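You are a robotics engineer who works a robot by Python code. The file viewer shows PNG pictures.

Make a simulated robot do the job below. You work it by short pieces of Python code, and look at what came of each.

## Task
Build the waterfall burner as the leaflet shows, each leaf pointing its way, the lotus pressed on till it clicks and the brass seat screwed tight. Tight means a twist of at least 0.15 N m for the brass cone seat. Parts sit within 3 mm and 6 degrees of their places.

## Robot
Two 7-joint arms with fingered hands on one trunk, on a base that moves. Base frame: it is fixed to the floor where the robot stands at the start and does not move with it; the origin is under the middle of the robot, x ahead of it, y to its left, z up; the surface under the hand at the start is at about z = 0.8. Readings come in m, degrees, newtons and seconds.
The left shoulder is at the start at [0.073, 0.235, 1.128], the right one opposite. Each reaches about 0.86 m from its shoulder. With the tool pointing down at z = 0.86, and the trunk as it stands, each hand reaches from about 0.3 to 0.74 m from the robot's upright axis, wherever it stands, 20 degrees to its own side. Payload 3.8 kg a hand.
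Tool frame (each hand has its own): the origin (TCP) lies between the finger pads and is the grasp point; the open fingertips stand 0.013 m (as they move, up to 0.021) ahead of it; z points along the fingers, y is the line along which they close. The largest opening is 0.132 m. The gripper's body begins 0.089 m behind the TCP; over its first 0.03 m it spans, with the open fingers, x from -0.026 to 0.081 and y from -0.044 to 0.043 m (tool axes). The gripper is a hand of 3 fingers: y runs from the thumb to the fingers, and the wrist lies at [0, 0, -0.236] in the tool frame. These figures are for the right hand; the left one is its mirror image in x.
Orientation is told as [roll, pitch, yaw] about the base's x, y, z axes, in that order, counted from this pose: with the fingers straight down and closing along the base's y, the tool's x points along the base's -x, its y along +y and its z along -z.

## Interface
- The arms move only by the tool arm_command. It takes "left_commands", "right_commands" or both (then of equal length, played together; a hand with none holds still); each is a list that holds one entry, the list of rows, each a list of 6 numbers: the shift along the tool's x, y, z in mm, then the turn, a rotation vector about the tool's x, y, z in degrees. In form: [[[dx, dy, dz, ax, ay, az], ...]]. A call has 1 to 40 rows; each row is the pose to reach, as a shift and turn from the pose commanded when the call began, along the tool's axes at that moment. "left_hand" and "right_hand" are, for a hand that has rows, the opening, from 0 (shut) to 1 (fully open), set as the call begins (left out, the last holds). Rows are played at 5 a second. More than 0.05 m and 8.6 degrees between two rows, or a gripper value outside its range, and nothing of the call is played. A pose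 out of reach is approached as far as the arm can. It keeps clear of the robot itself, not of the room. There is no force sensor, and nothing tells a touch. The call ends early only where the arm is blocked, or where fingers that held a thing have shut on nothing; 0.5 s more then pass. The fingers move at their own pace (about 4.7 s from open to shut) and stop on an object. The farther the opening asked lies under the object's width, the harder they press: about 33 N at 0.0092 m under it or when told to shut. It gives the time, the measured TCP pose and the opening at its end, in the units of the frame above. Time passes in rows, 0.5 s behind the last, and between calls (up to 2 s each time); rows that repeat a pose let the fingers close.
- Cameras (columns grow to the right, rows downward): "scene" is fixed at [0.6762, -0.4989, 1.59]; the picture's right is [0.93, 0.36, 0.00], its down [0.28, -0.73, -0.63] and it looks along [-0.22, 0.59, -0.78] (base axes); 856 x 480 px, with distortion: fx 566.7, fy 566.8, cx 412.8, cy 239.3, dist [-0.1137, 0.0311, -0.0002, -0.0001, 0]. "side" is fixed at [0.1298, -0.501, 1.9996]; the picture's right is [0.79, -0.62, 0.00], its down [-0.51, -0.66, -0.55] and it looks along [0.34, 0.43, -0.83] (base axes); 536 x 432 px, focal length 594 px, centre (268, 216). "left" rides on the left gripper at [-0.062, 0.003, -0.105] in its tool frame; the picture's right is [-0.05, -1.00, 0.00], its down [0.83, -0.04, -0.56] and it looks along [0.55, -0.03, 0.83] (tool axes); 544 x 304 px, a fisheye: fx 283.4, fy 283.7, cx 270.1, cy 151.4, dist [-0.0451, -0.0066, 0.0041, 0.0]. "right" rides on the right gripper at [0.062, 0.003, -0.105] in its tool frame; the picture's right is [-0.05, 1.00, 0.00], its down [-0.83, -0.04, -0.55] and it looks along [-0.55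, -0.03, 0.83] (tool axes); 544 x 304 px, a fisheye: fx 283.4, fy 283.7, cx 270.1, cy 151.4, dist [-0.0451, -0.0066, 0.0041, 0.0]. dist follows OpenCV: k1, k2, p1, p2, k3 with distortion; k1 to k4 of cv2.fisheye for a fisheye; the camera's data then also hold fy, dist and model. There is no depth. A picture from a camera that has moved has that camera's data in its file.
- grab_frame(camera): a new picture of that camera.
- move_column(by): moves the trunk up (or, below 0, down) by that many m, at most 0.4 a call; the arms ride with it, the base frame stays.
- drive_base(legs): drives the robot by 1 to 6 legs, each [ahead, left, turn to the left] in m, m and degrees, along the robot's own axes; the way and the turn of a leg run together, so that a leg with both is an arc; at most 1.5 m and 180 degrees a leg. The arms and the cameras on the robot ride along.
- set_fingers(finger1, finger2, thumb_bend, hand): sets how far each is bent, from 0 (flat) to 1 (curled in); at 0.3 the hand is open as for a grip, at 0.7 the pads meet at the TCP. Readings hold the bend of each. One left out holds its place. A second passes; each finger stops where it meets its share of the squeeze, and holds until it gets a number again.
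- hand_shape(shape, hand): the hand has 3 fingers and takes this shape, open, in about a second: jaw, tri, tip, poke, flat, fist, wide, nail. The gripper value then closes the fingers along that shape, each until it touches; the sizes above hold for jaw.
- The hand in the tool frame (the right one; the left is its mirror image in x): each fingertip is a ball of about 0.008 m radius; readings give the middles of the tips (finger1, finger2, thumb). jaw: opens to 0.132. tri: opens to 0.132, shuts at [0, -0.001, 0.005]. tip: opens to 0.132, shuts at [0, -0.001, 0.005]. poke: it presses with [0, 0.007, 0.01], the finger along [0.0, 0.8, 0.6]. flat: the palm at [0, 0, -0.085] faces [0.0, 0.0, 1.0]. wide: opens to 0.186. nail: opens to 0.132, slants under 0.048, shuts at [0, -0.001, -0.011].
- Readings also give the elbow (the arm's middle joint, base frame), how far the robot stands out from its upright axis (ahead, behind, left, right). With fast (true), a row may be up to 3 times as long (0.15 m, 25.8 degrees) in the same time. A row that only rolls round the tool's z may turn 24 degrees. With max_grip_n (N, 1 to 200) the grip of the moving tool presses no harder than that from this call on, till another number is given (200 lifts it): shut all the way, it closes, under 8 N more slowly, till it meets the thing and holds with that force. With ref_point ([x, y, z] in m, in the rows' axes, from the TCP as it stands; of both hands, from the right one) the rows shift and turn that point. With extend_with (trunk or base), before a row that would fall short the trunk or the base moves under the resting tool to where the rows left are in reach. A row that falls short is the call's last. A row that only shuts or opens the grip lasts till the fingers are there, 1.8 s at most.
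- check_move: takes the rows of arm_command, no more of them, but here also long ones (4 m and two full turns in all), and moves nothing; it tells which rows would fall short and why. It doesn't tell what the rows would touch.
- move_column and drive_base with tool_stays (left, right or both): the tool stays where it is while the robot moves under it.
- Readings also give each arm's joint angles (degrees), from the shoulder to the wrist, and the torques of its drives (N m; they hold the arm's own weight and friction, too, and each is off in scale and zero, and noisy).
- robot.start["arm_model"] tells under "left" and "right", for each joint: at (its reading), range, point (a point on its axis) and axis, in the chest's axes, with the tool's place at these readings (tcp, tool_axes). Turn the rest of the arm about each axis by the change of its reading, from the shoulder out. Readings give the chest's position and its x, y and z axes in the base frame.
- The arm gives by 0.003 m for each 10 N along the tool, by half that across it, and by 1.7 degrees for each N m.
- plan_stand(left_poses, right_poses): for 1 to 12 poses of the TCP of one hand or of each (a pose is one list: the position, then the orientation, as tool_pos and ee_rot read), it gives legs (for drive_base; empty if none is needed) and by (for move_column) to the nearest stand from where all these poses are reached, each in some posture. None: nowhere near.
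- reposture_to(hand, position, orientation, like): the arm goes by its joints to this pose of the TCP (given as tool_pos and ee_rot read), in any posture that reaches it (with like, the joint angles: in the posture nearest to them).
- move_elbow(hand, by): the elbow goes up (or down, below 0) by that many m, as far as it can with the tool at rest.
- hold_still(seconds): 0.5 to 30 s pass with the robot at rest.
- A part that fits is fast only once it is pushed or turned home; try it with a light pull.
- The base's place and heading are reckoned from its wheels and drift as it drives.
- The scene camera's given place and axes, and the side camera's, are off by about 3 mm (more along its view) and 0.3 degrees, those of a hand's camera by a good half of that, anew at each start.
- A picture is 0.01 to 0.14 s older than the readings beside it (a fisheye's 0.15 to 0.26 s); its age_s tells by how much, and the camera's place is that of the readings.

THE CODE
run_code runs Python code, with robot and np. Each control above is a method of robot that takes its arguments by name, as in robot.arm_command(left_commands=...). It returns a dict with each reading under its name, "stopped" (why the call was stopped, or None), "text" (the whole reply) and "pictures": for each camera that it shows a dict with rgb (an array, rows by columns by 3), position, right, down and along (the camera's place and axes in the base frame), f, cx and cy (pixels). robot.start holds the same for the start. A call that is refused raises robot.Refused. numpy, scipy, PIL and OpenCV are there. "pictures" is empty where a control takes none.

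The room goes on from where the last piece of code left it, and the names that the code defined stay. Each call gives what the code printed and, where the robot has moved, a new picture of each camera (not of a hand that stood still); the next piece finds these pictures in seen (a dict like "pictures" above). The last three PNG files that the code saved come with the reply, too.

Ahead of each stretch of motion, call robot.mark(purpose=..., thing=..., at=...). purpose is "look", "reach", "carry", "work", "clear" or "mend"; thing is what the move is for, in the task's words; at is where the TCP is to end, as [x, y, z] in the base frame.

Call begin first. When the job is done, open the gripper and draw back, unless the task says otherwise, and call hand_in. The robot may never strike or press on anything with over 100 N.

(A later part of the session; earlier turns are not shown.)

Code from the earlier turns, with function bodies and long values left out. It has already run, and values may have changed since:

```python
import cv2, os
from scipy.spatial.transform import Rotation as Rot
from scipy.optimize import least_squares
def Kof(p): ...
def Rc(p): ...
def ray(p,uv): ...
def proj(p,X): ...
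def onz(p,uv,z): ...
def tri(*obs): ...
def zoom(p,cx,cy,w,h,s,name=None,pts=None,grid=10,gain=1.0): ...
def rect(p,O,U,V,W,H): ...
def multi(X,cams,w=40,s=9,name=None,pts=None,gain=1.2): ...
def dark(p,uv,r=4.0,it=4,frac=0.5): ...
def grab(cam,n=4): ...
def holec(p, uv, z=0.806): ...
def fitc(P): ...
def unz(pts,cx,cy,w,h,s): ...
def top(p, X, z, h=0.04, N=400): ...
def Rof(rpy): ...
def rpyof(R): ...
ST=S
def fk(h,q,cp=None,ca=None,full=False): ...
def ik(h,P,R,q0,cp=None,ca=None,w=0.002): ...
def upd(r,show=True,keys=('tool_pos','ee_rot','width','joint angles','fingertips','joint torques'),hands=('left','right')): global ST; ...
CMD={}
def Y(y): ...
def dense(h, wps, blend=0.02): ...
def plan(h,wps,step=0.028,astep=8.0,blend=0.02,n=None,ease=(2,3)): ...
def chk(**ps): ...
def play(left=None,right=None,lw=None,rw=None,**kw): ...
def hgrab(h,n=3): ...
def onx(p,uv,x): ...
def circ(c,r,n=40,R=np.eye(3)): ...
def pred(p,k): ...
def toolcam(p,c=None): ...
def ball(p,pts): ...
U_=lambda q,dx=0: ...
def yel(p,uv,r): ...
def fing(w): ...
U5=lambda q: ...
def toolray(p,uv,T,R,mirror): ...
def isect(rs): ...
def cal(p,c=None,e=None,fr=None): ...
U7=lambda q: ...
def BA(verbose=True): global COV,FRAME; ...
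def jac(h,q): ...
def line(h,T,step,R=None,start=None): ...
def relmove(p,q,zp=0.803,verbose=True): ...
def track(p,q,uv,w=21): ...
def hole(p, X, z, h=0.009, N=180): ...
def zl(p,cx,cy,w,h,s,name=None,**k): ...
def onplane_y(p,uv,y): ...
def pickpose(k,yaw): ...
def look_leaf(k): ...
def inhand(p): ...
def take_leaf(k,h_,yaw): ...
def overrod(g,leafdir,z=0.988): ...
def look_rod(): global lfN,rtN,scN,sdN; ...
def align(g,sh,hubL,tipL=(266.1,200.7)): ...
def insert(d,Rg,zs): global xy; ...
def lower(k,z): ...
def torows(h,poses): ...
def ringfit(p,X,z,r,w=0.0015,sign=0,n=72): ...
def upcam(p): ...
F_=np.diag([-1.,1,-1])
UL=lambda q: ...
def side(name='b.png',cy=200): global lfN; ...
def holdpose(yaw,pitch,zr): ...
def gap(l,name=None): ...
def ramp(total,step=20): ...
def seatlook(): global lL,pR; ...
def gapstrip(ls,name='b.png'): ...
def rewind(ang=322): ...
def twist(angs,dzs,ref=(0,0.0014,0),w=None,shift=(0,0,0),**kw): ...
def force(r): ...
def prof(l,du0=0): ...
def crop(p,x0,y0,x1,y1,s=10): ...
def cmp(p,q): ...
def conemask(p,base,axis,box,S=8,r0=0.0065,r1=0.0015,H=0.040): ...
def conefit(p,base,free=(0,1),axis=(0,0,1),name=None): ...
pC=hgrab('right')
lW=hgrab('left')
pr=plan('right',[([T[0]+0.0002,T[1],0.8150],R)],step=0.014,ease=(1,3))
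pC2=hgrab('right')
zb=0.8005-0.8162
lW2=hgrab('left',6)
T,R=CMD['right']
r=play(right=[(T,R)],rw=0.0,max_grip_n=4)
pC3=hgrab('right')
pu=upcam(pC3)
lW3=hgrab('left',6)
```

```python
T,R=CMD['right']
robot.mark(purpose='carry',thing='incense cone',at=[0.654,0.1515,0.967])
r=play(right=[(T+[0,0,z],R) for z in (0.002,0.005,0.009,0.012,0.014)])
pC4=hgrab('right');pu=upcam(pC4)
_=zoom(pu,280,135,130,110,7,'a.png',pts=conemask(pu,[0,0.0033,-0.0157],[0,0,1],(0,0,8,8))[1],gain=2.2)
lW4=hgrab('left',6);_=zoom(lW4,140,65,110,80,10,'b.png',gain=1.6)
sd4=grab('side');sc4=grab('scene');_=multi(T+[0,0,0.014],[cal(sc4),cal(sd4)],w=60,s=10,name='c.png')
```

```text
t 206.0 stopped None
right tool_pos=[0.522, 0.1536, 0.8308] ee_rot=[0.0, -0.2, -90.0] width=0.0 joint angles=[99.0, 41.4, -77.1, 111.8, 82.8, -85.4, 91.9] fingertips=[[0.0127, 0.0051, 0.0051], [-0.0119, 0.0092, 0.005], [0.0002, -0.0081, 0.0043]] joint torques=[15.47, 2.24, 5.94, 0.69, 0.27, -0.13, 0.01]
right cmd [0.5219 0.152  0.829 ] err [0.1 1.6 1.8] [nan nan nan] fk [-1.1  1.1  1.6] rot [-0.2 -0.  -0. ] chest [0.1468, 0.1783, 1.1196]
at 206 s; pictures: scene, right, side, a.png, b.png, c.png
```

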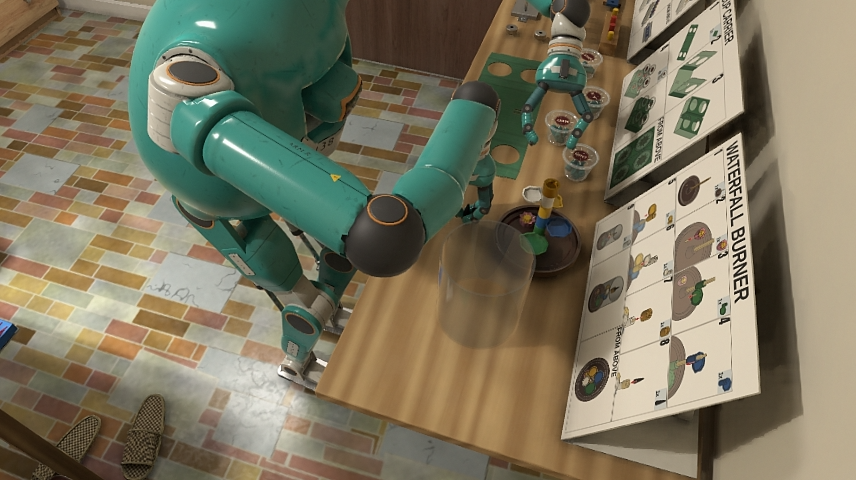

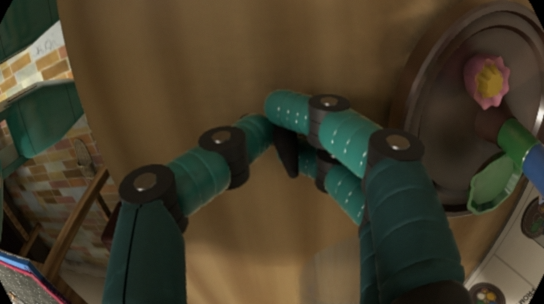

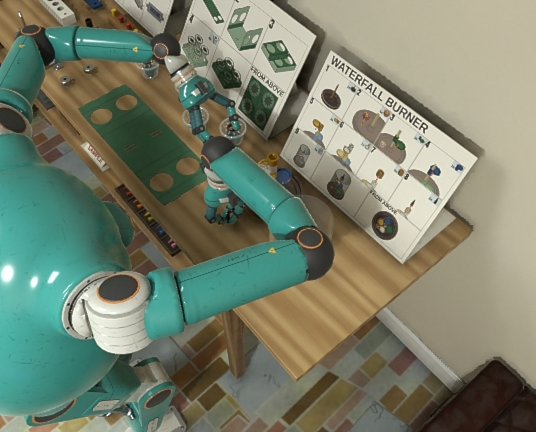

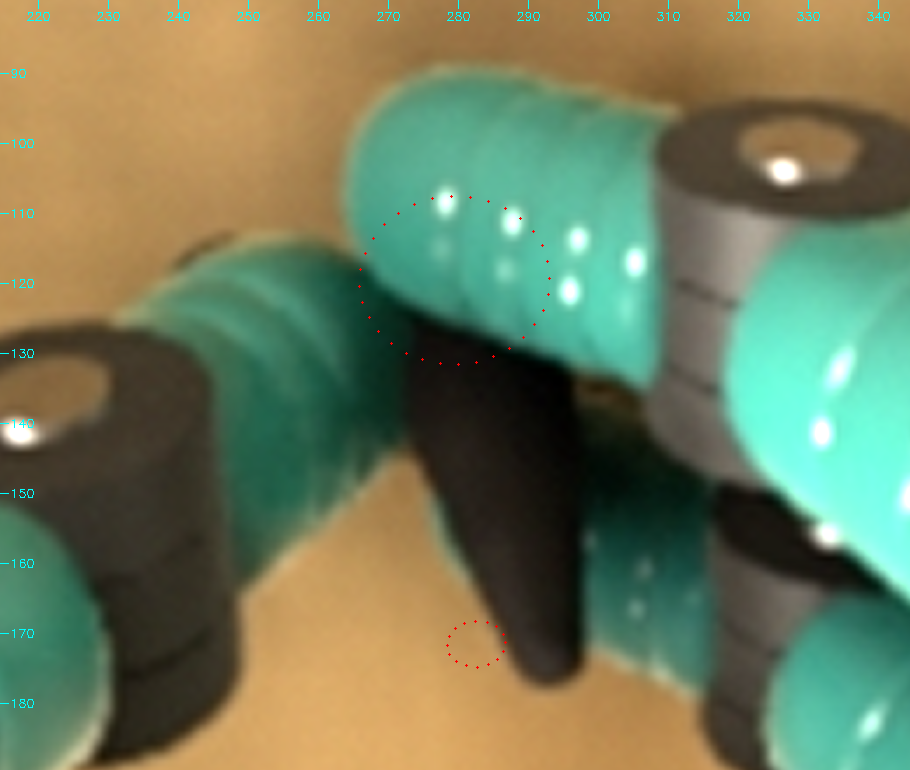

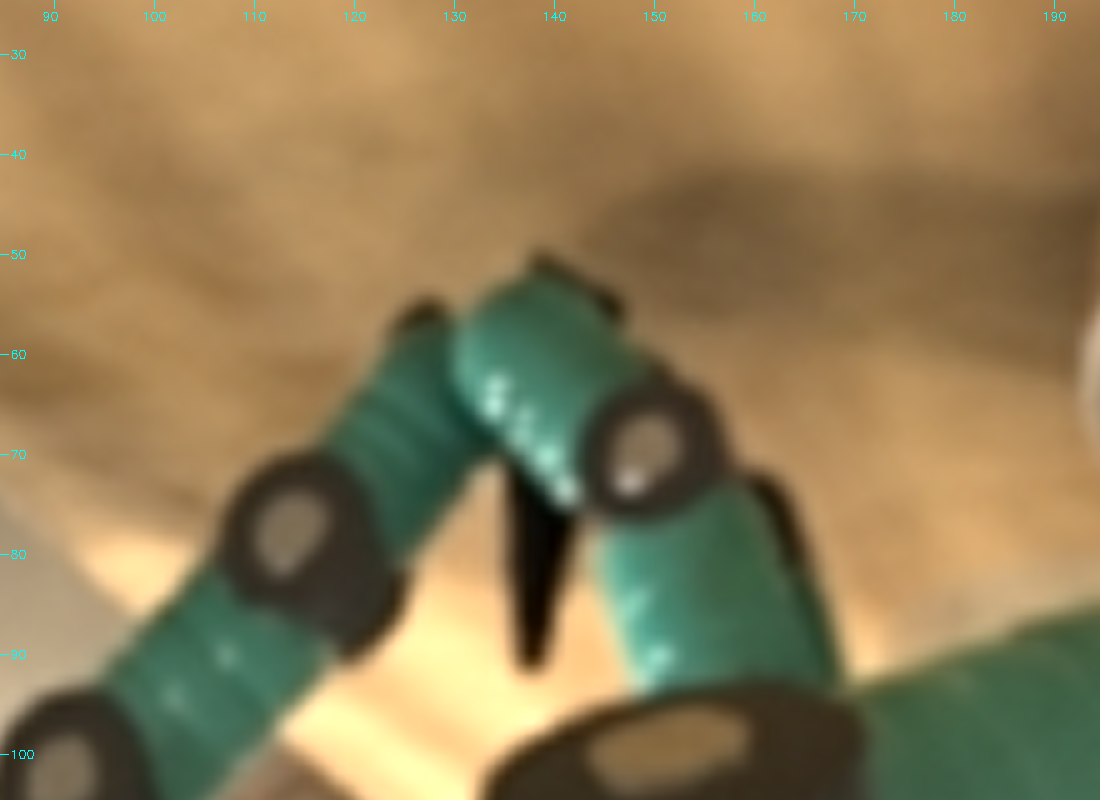

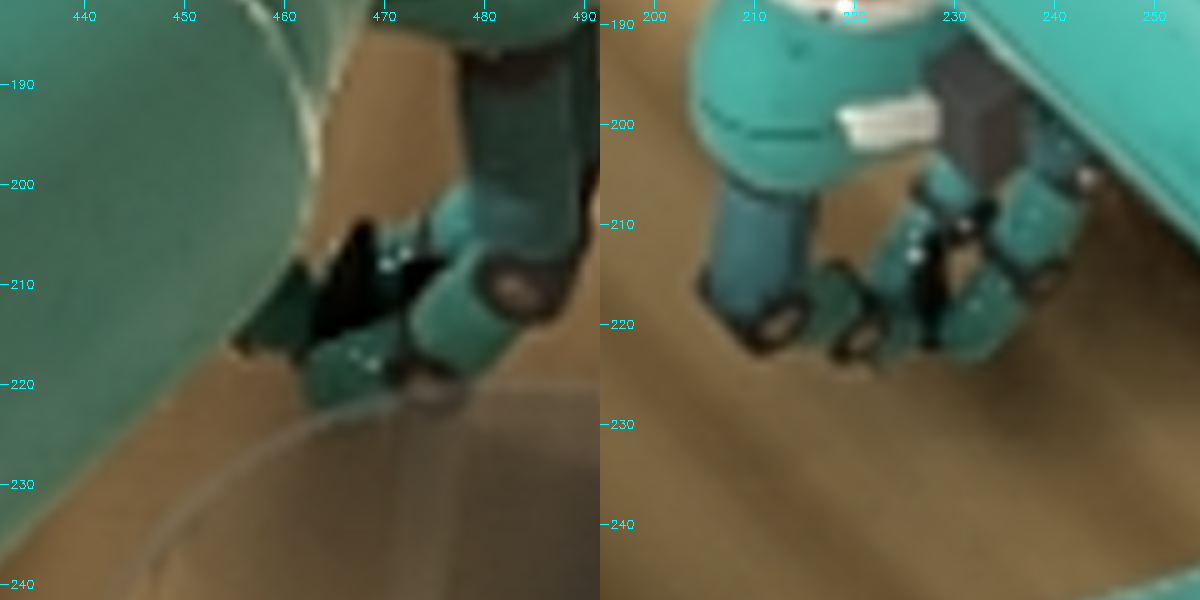

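```python
tip=onz(pu,(292.6,173.8),0.0248)
# axis x near the base from the cage (about 0), y from the outline's middle at row 137
mid=None
for z in np.arange(-0.012,0.012,0.0002):
    m=onz(pu,(284.8,137),z)
    xa=0.0+(tip[0]-0.0)*(z+0.005)/0.0298
    if m[0]<=xa: mid=m;break
ax=(tip-mid)/np.linalg.norm(tip-mid);cb=tip-ax*0.040
print(tip,mid,ax,cb,np.degrees(np.arccos(ax[2])))
_=zoom(pu,280,135,130,110,7,'a.png',pts=conemask(pu,cb,ax,(0,0,8,8))[1],gain=2.2)
T,R=CMD['right'];aw=R@F_@ax;rv=np.cross(aw,[0,0,1]);RP=Rot.from_rotvec(rv*0.8).as_matrix()@R
CB=F_@cb
TP=np.array([0.6578,0.1515,0.9521])-RP@CB;print(TP,rpyof(RP))
pr=plan('right',[([T[0]+0.003,T[1],0.94],R),([0.56,T[1],0.990],RP),(TP+[-0.01,0,0.024],RP),(TP+[0,0,0.010],RP)],step=0.022,blend=0.025,ease=(3,4));pr.append(pr[-1])
print(np.array([p for p,_ in pr]));_=chk(right=pr)
```

```text
[0.0008 0.0069 0.0248] [0.0001 0.0051 0.0002] [0.0288 0.0709 0.9971] [-0.0003  0.004  -0.0151] 4.3905480621639965
[0.6529 0.1515 0.9669] [  3.252   -1.3188 -90.0374]
[[0.522  0.152  0.8343]
 [0.5223 0.152  0.8449]
 [0.5228 0.152  0.8608]
 [0.5233 0.152  0.882 ]
 [0.5239 0.152  0.9031]
 [0.5248 0.152  0.9243]
 [0.5299 0.152  0.9448]
 [0.541  0.152  0.9628]
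 [0.5539 0.152  0.9796]
 [0.5723 0.1519 0.9892]
 [0.5934 0.1518 0.9904]
 [0.6146 0.1517 0.9906]
 [0.6316 0.1516 0.9897]
 [0.6434 0.1516 0.9853]
 [0.6499 0.1515 0.9799]
 [0.6529 0.1515 0.9769]
 [0.6529 0.1515 0.9769]]
{'right': 17} every row is in reach
right fingertips at the last pose, as now bent (base frame): [[0.659, 0.164, 0.973], [0.663, 0.14, 0.973], [0.646, 0.152, 0.973]]
at 206 s; pictures: scene, side, a.png
```

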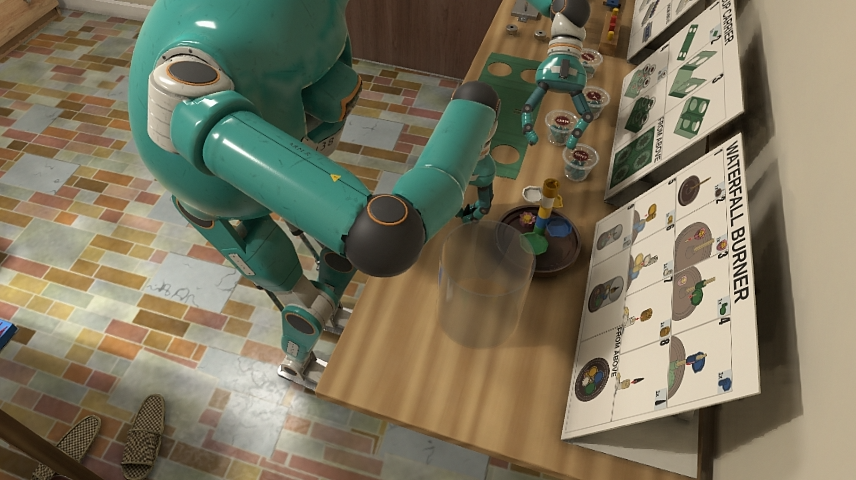

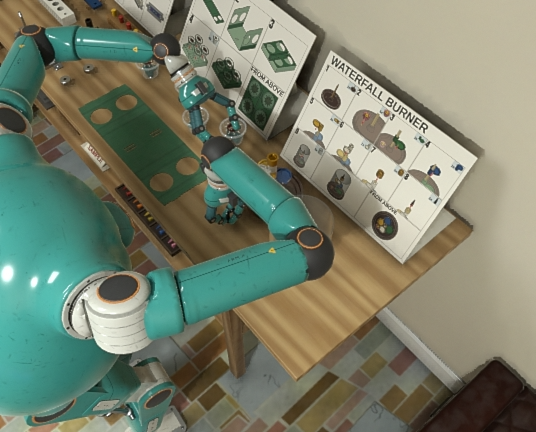

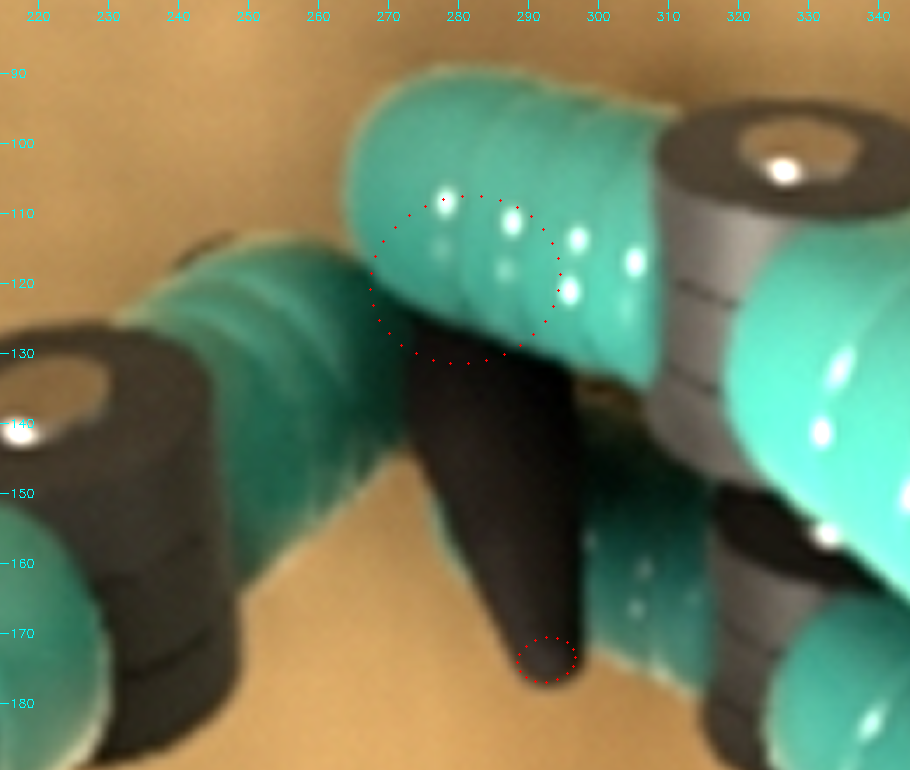

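```python
r=play(right=pr)
pC5=hgrab('right');pu=upcam(pC5);T,R=CMD['right']
Mh=F_@R.T
sx=Mh@(np.array([0.6578,0.1515,0.9521])-T);print(sx)
_=zoom(pu,280,115,140,140,7,'a.png',pts=np.vstack([conemask(pu,cb,ax,(0,0,8,8))[1][32:],proj(pu,circ(sx,0.0132,40,Mh)),proj(pu,circ(sx-Mh[:,2]*0.02,0.0132,40,Mh))]),gain=1.8)
lW5=hgrab('left',6);_=zoom(lW5,260,215,110,90,10,'b.png',gain=1.3)
sd5=grab('side');sc5=grab('scene');_=multi(np.array([0.6585,0.153,0.96]),[cal(sc5),cal(sd5)],w=60,s=10,name='c.png')
```

```text
t 209.8 stopped None
right tool_pos=[0.6543, 0.1525, 0.9778] ee_rot=[3.4, -1.2, -90.1] width=0.0 joint angles=[114.0, 39.4, -70.1, 83.2, 93.3, -96.5, 69.0] fingertips=[[0.0127, 0.0051, 0.0051], [-0.0119, 0.0092, 0.005], [0.0002, -0.0081, 0.0043]] joint torques=[17.06, 3.84, 6.08, -0.86, 0.18, 0.0, 0.0]
right cmd [0.6529 0.1515 0.9769] err [1.4 1.  0.9] [nan nan nan] fk [-0.1  0.3  2. ] rot [ 0.12 -0.15 -0.06] chest [0.1468, 0.1783, 1.1194]
[-0.0005  0.0035 -0.0251]
at 210 s; pictures: scene, right, side, a.png, b.png, c.png
```

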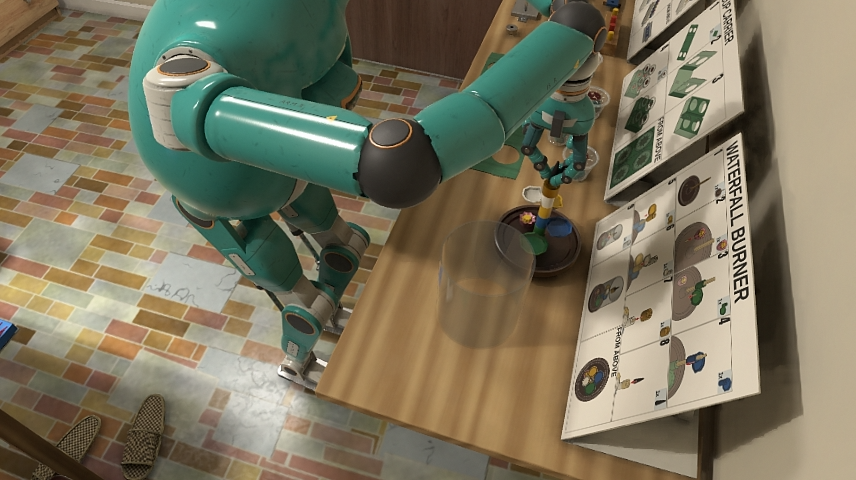

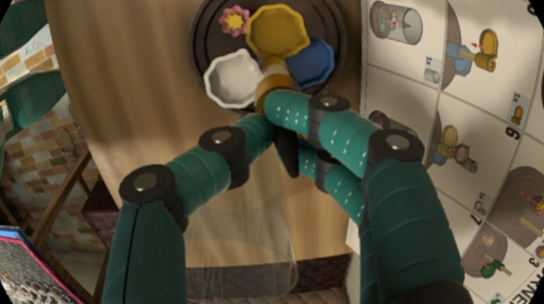

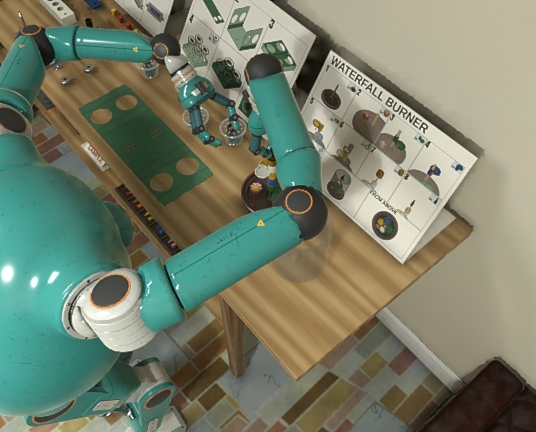

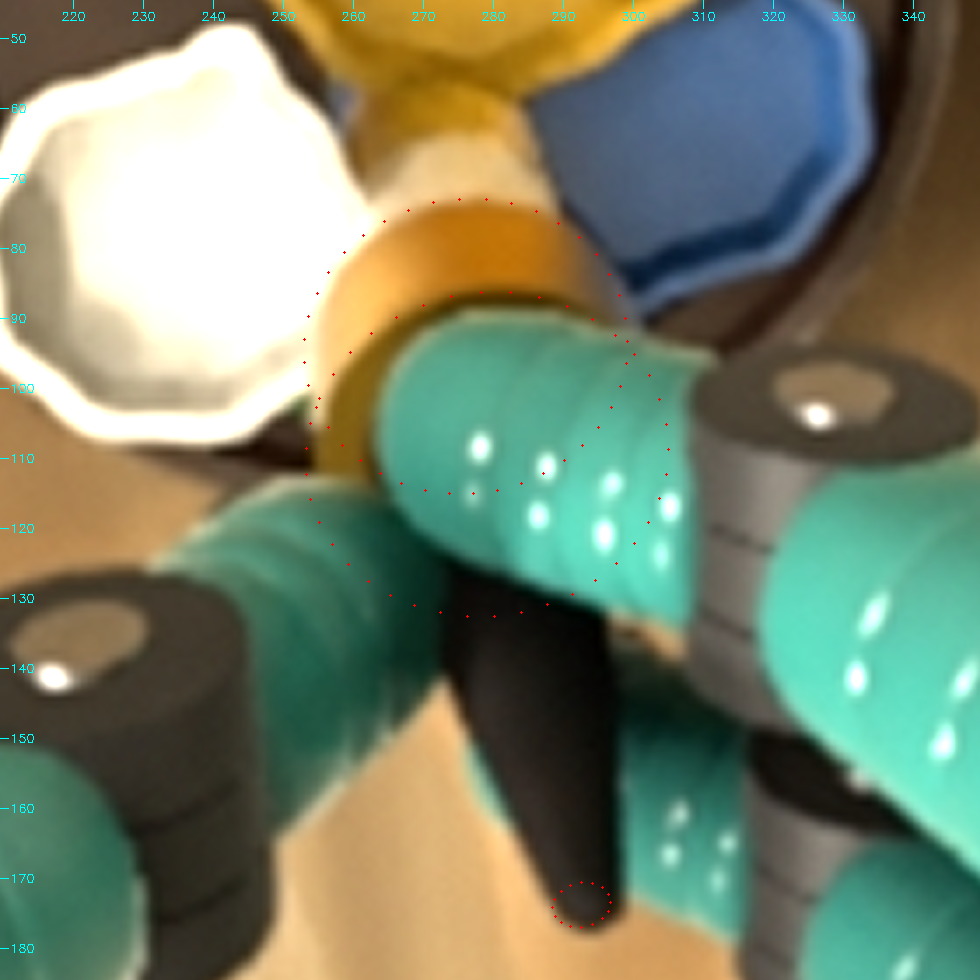

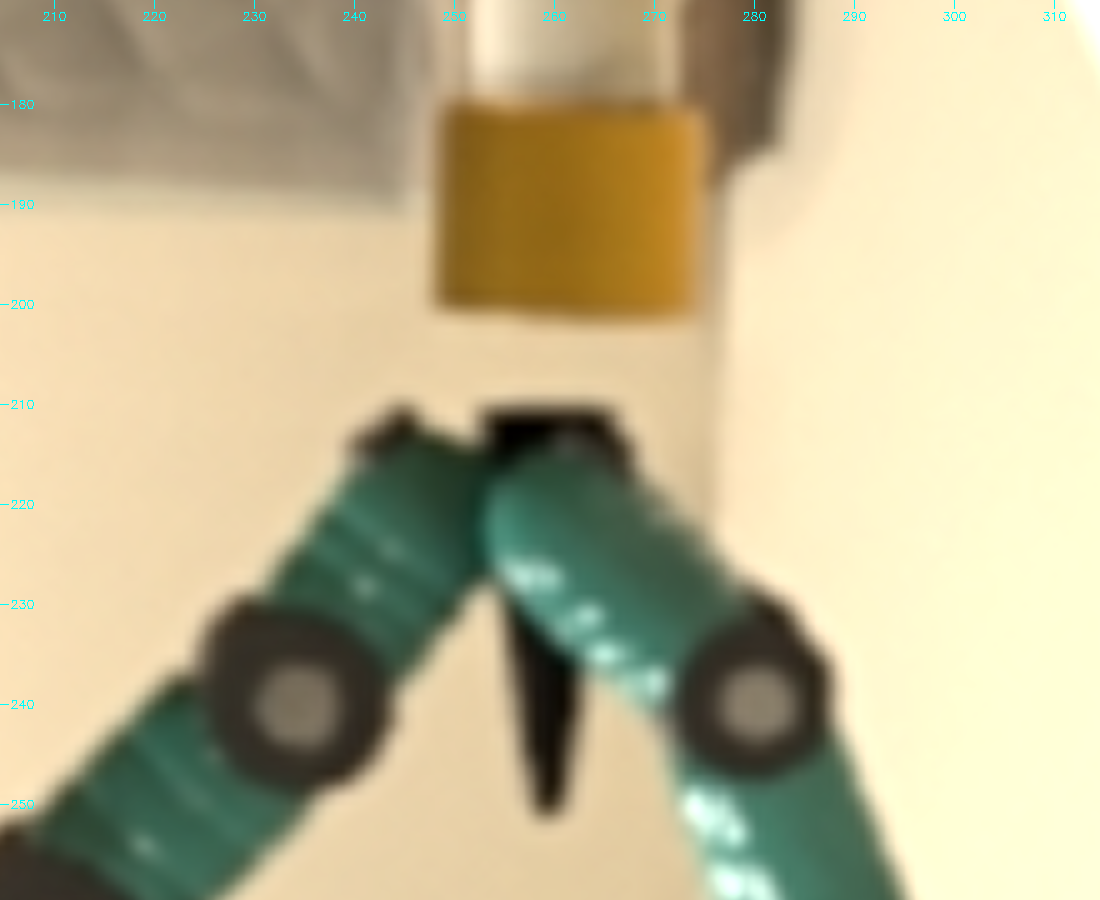

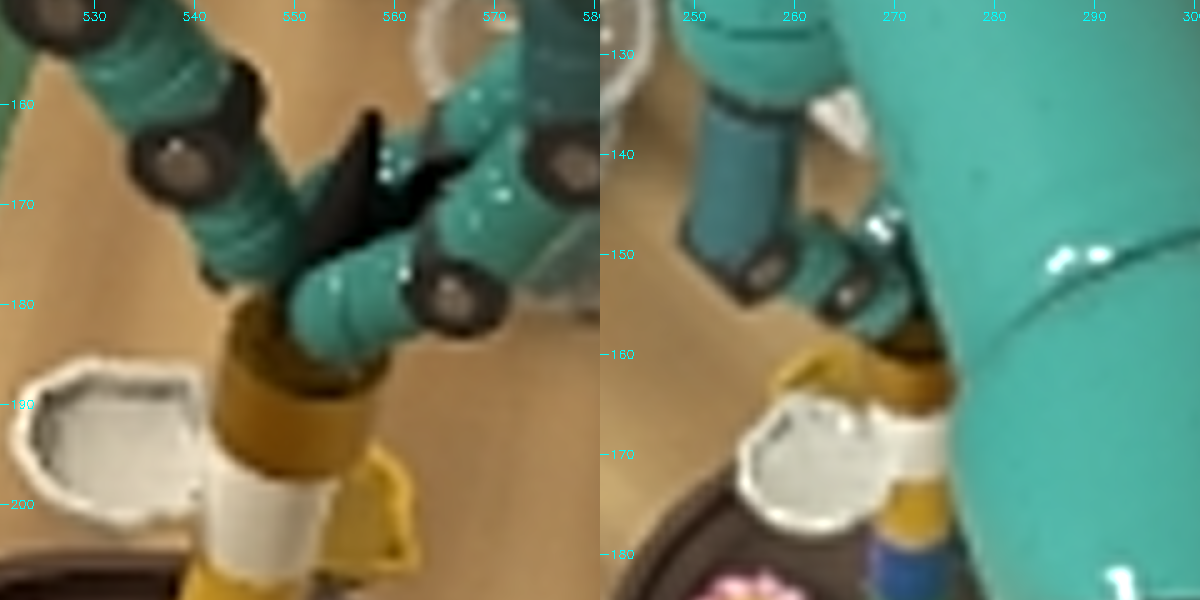

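```python
T,R=CMD['right']
r=play(right=[(T+[0.0003,0,-z],R) for z in (0.003,0.0062,0.0088,0.0104,0.0104)])
print(force(r))
pC6=hgrab('right');pu=upcam(pC6);T,R=CMD['right']
sx=Mh@(np.array([0.6582,0.1515,0.9521])-T);print(sx)
_=zoom(pu,280,115,140,140,7,'a.png',pts=np.vstack([conemask(pu,cb,ax,(0,0,8,8))[1][32:],proj(pu,circ(sx,0.0132,40,Mh)),proj(pu,circ(sx-Mh[:,2]*0.02,0.0132,40,Mh))]),gain=1.8)
lW6=hgrab('left',6);_=zoom(lW6,260,210,90,80,12,'b.png',gain=1.3,grid=5)
```

```text
t 210.9 stopped None
right tool_pos=[0.6537, 0.1529, 0.9668] ee_rot=[3.4, -1.2, -90.1] width=0.0 joint angles=[113.0, 39.2, -70.4, 83.5, 92.5, -95.7, 69.1] fingertips=[[0.0127, 0.0051, 0.0051], [-0.0119, 0.0092, 0.005], [0.0002, -0.0081, 0.0043]] joint torques=[16.12, 3.93, 6.01, 0.02, 0.22, 0.03, -0.05]
right cmd [0.6532 0.1515 0.9665] err [0.5 1.4 0.3] [nan nan nan] fk [0.  0.7 1.9] rot [ 0.12 -0.15 -0.06] chest [0.1467, 0.1783, 1.1195]
[ 0.0499  0.0127 -1.3952  0.0475]
[-0.0003  0.0042 -0.0147]
at 211 s; pictures: scene, right, side, a.png, b.png
```

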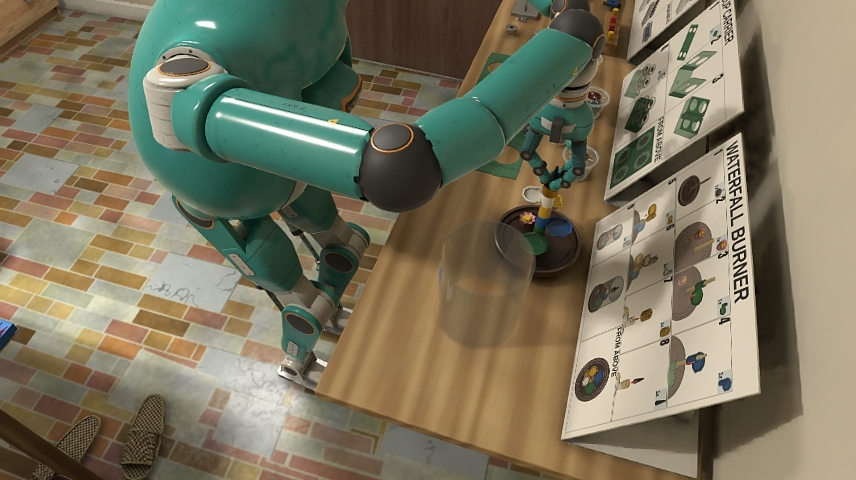

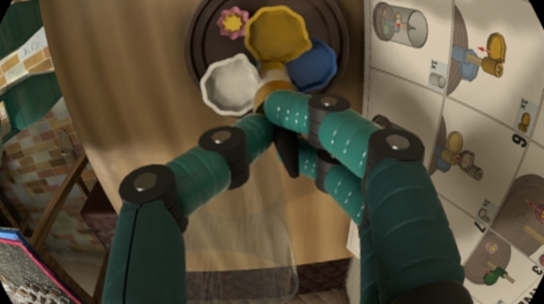

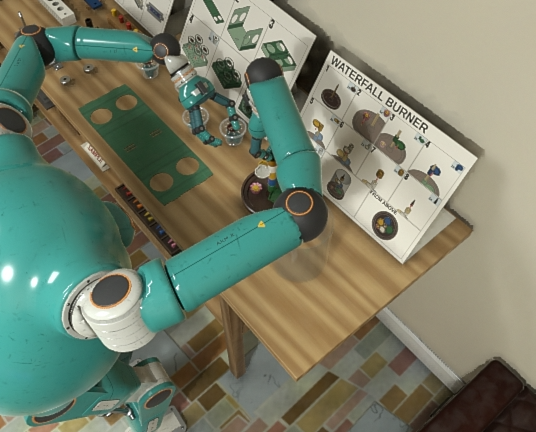

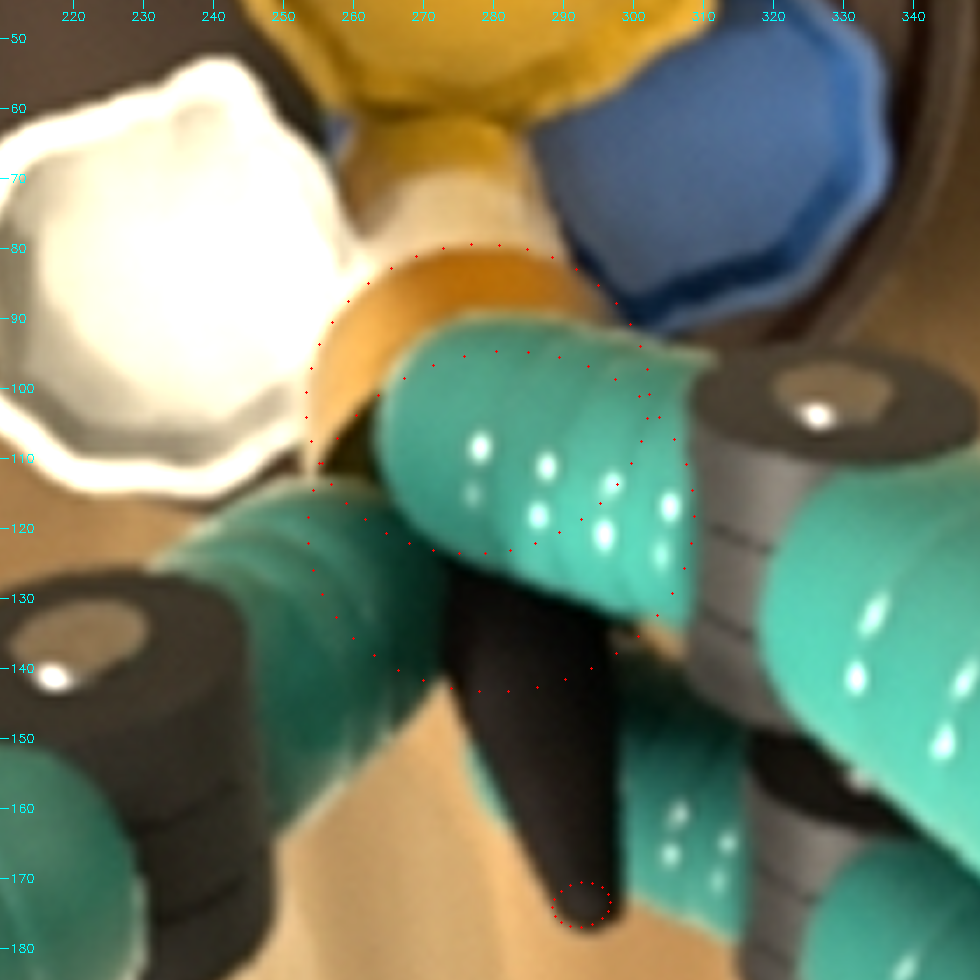

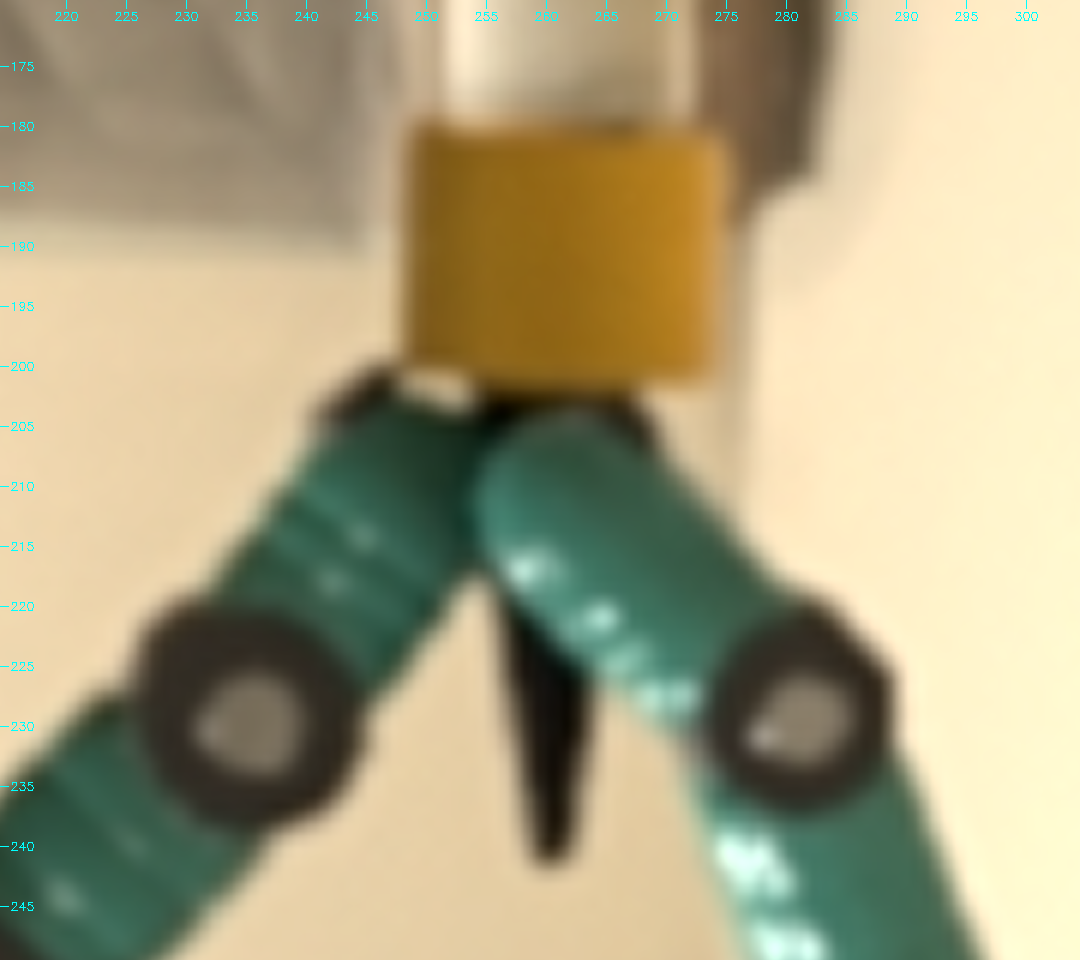

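```python
print(ST['right_bend'])
robot.mark(purpose='clear',thing='incense cone',at=[0.653,0.153,1.02])
b=ST['right_bend']
r=robot.set_fingers(finger1=b[0]+0.025,finger2=b[1]-0.02,thumb_bend=b[2]-0.02,hand='right');upd(r,hands=['right']);print(r['right_bend'])
pC7=hgrab('right');pu=upcam(pC7)
_=zoom(pu,280,115,140,140,7,'a.png',pts=np.vstack([conemask(pu,cb,ax,(0,0,8,8))[1][32:],proj(pu,circ(sx,0.0132,40,Mh))]),gain=1.8)
lW7=hgrab('left',6);_=zoom(lW7,260,210,90,80,12,'b.png',gain=1.3,grid=5)
```

```text
[0.71, 0.69, 0.7]
t 212.2 stopped None
right tool_pos=[0.6537, 0.1528, 0.9665] ee_rot=[3.4, -1.2, -90.1] width=0.0047 joint angles=[113.0, 39.2, -70.5, 83.5, 92.5, -95.7, 69.1] fingertips=[[0.0118, 0.0054, 0.0034], [-0.0124, 0.013, 0.0044], [-0.0001, -0.0113, 0.004]] joint torques=[16.66, 3.67, 6.08, -0.24, 0.1, -0.01, -0.04]
[0.71, 0.67, 0.69]
at 212 s; pictures: scene, right, side, a.png, b.png
```

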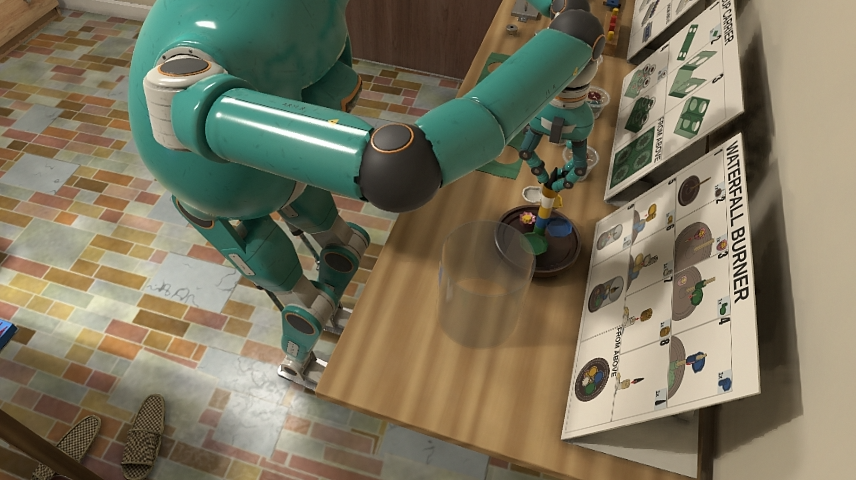

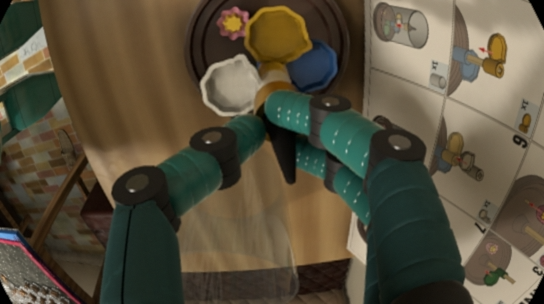

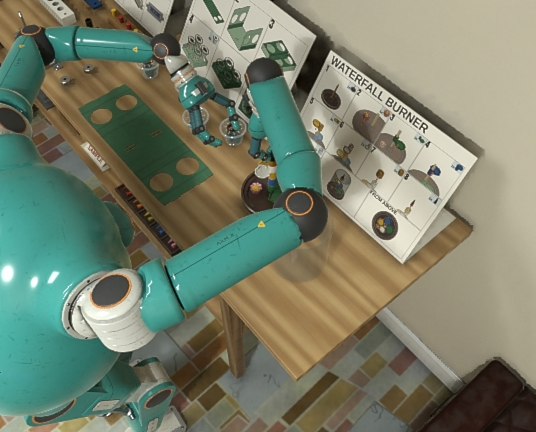

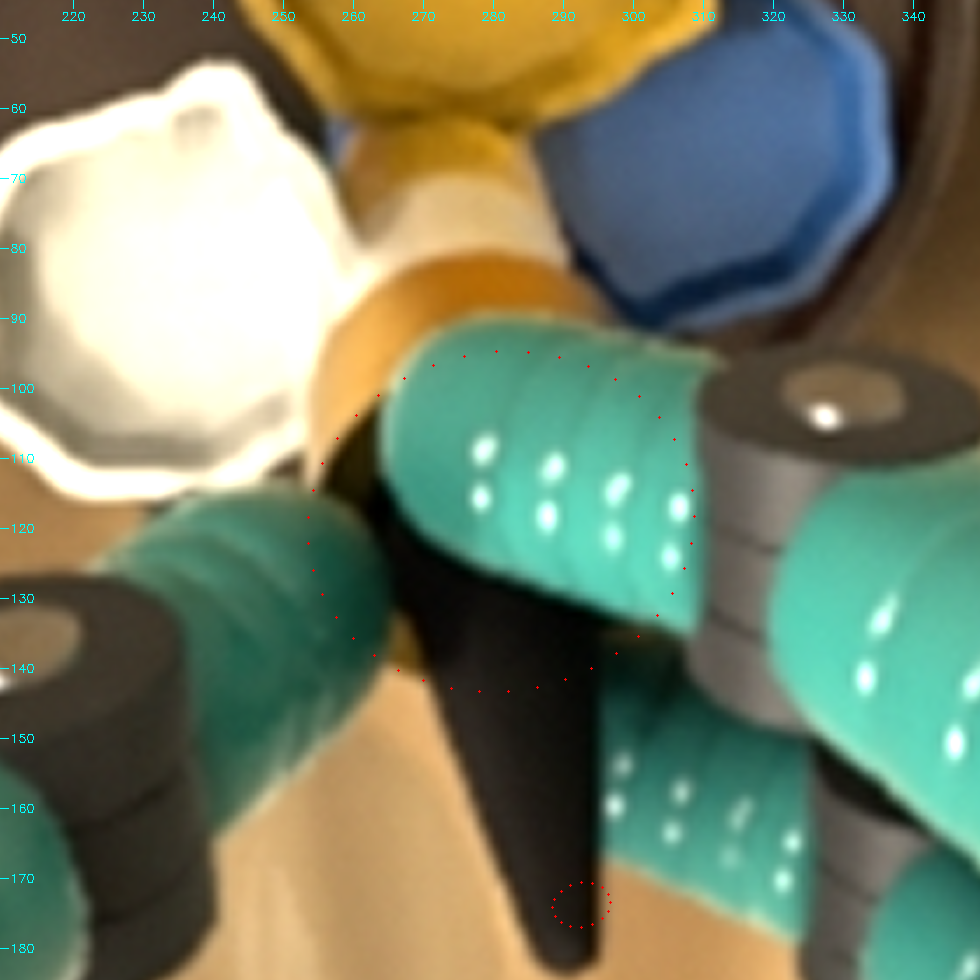

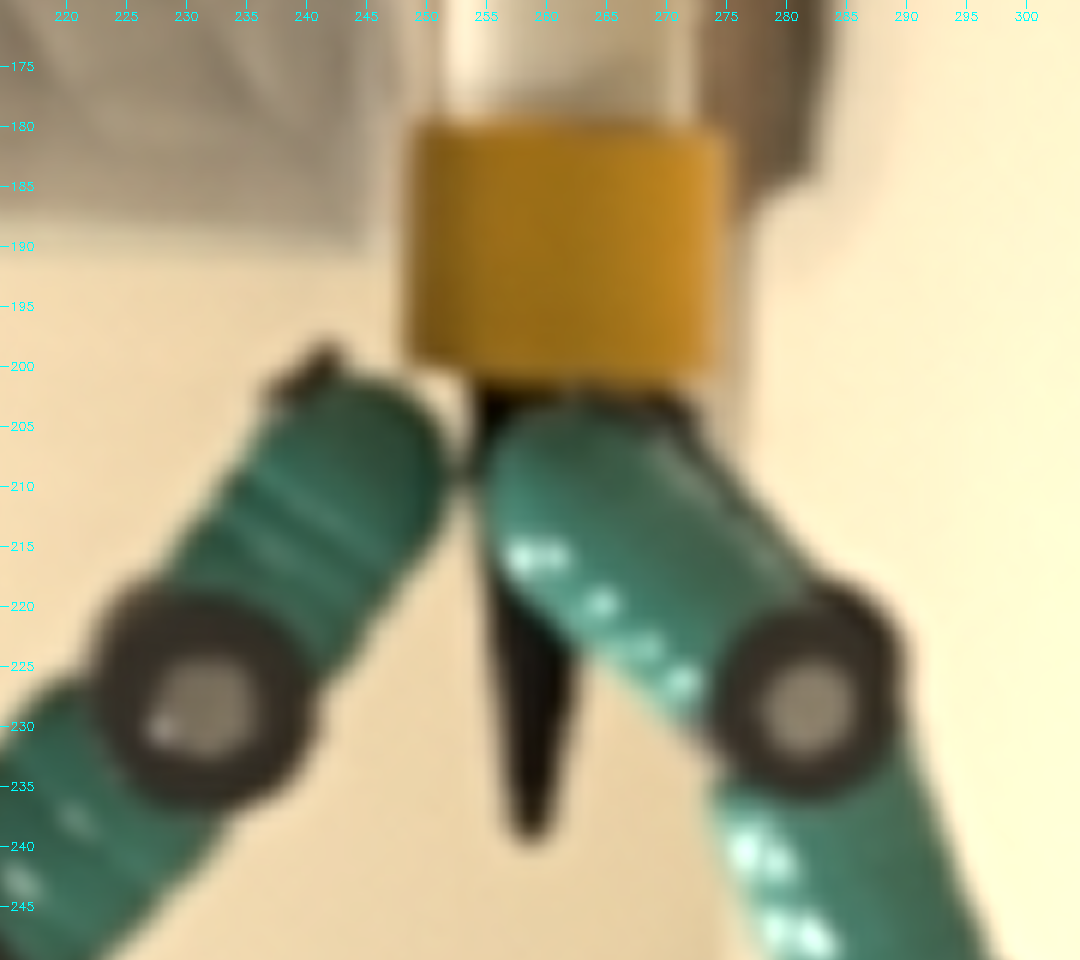

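```python
r=robot.set_fingers(finger2=0.58,thumb_bend=0.60,hand='right');upd(r,hands=['right']);print(r['right_bend'])
T,R=CMD['right']
r=play(right=[(T+[dx,dy,dz],R) for dx,dy,dz in [(0,0.0005,0.0007),(0,0.0015,0.0016),(0.0005,0.003,0.003),(0.001,0.005,0.007),(0.002,0.006,0.015),(0.002,0.006,0.027),(0.002,0.006,0.040),(0.002,0.006,0.050),(0.002,0.006,0.055)]])
pC8=hgrab('right');pu=upcam(pC8)
_=zoom(pu,275,85,140,140,7,'a.png',gain=1.8)
lW8=hgrab('left',6);_=zoom(lW8,260,215,90,90,11,'b.png',gain=1.3,grid=5)
sd8_=grab('side');sc8_=grab('scene');_=multi(np.array([0.6585,0.153,0.96]),[cal(sc8_),cal(sd8_)],w=60,s=10,name='c.png')
```

```text
t 213.5 stopped None
right tool_pos=[0.6537, 0.1528, 0.9664] ee_rot=[3.4, -1.2, -90.1] width=0.0107 joint angles=[113.0, 39.2, -70.5, 83.5, 92.5, -95.7, 69.1] fingertips=[[0.0118, 0.0068, 0.0042], [-0.0115, 0.0192, 0.0051], [-0.0003, -0.0168, 0.0045]] joint torques=[16.42, 3.71, 6.23, 0.06, 0.05, 0.02, -0.04]
[0.71, 0.64, 0.65]
t 215.7 stopped None
right tool_pos=[0.6547, 0.1584, 1.0206] ee_rot=[3.4, -1.2, -90.1] width=0.0192 joint angles=[117.8, 38.2, -67.7, 79.3, 95.4, -100.8, 67.7] fingertips=[[0.0118, 0.0068, 0.0042], [-0.0115, 0.0291, 0.0064], [-0.0002, -0.0246, 0.0037]] joint torques=[17.39, 4.3, 6.29, -0.42, 0.14, -0.06, 0.01]
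right cmd [0.6552 0.1575 1.0215] err [-0.5  0.9 -0.9] [nan nan nan] fk [-1.6  0.7  1.3] rot [ 0.12 -0.15 -0.06] chest [0.1468, 0.1783, 1.1194]
at 216 s; pictures: scene, right, side, a.png, b.png, c.png
```

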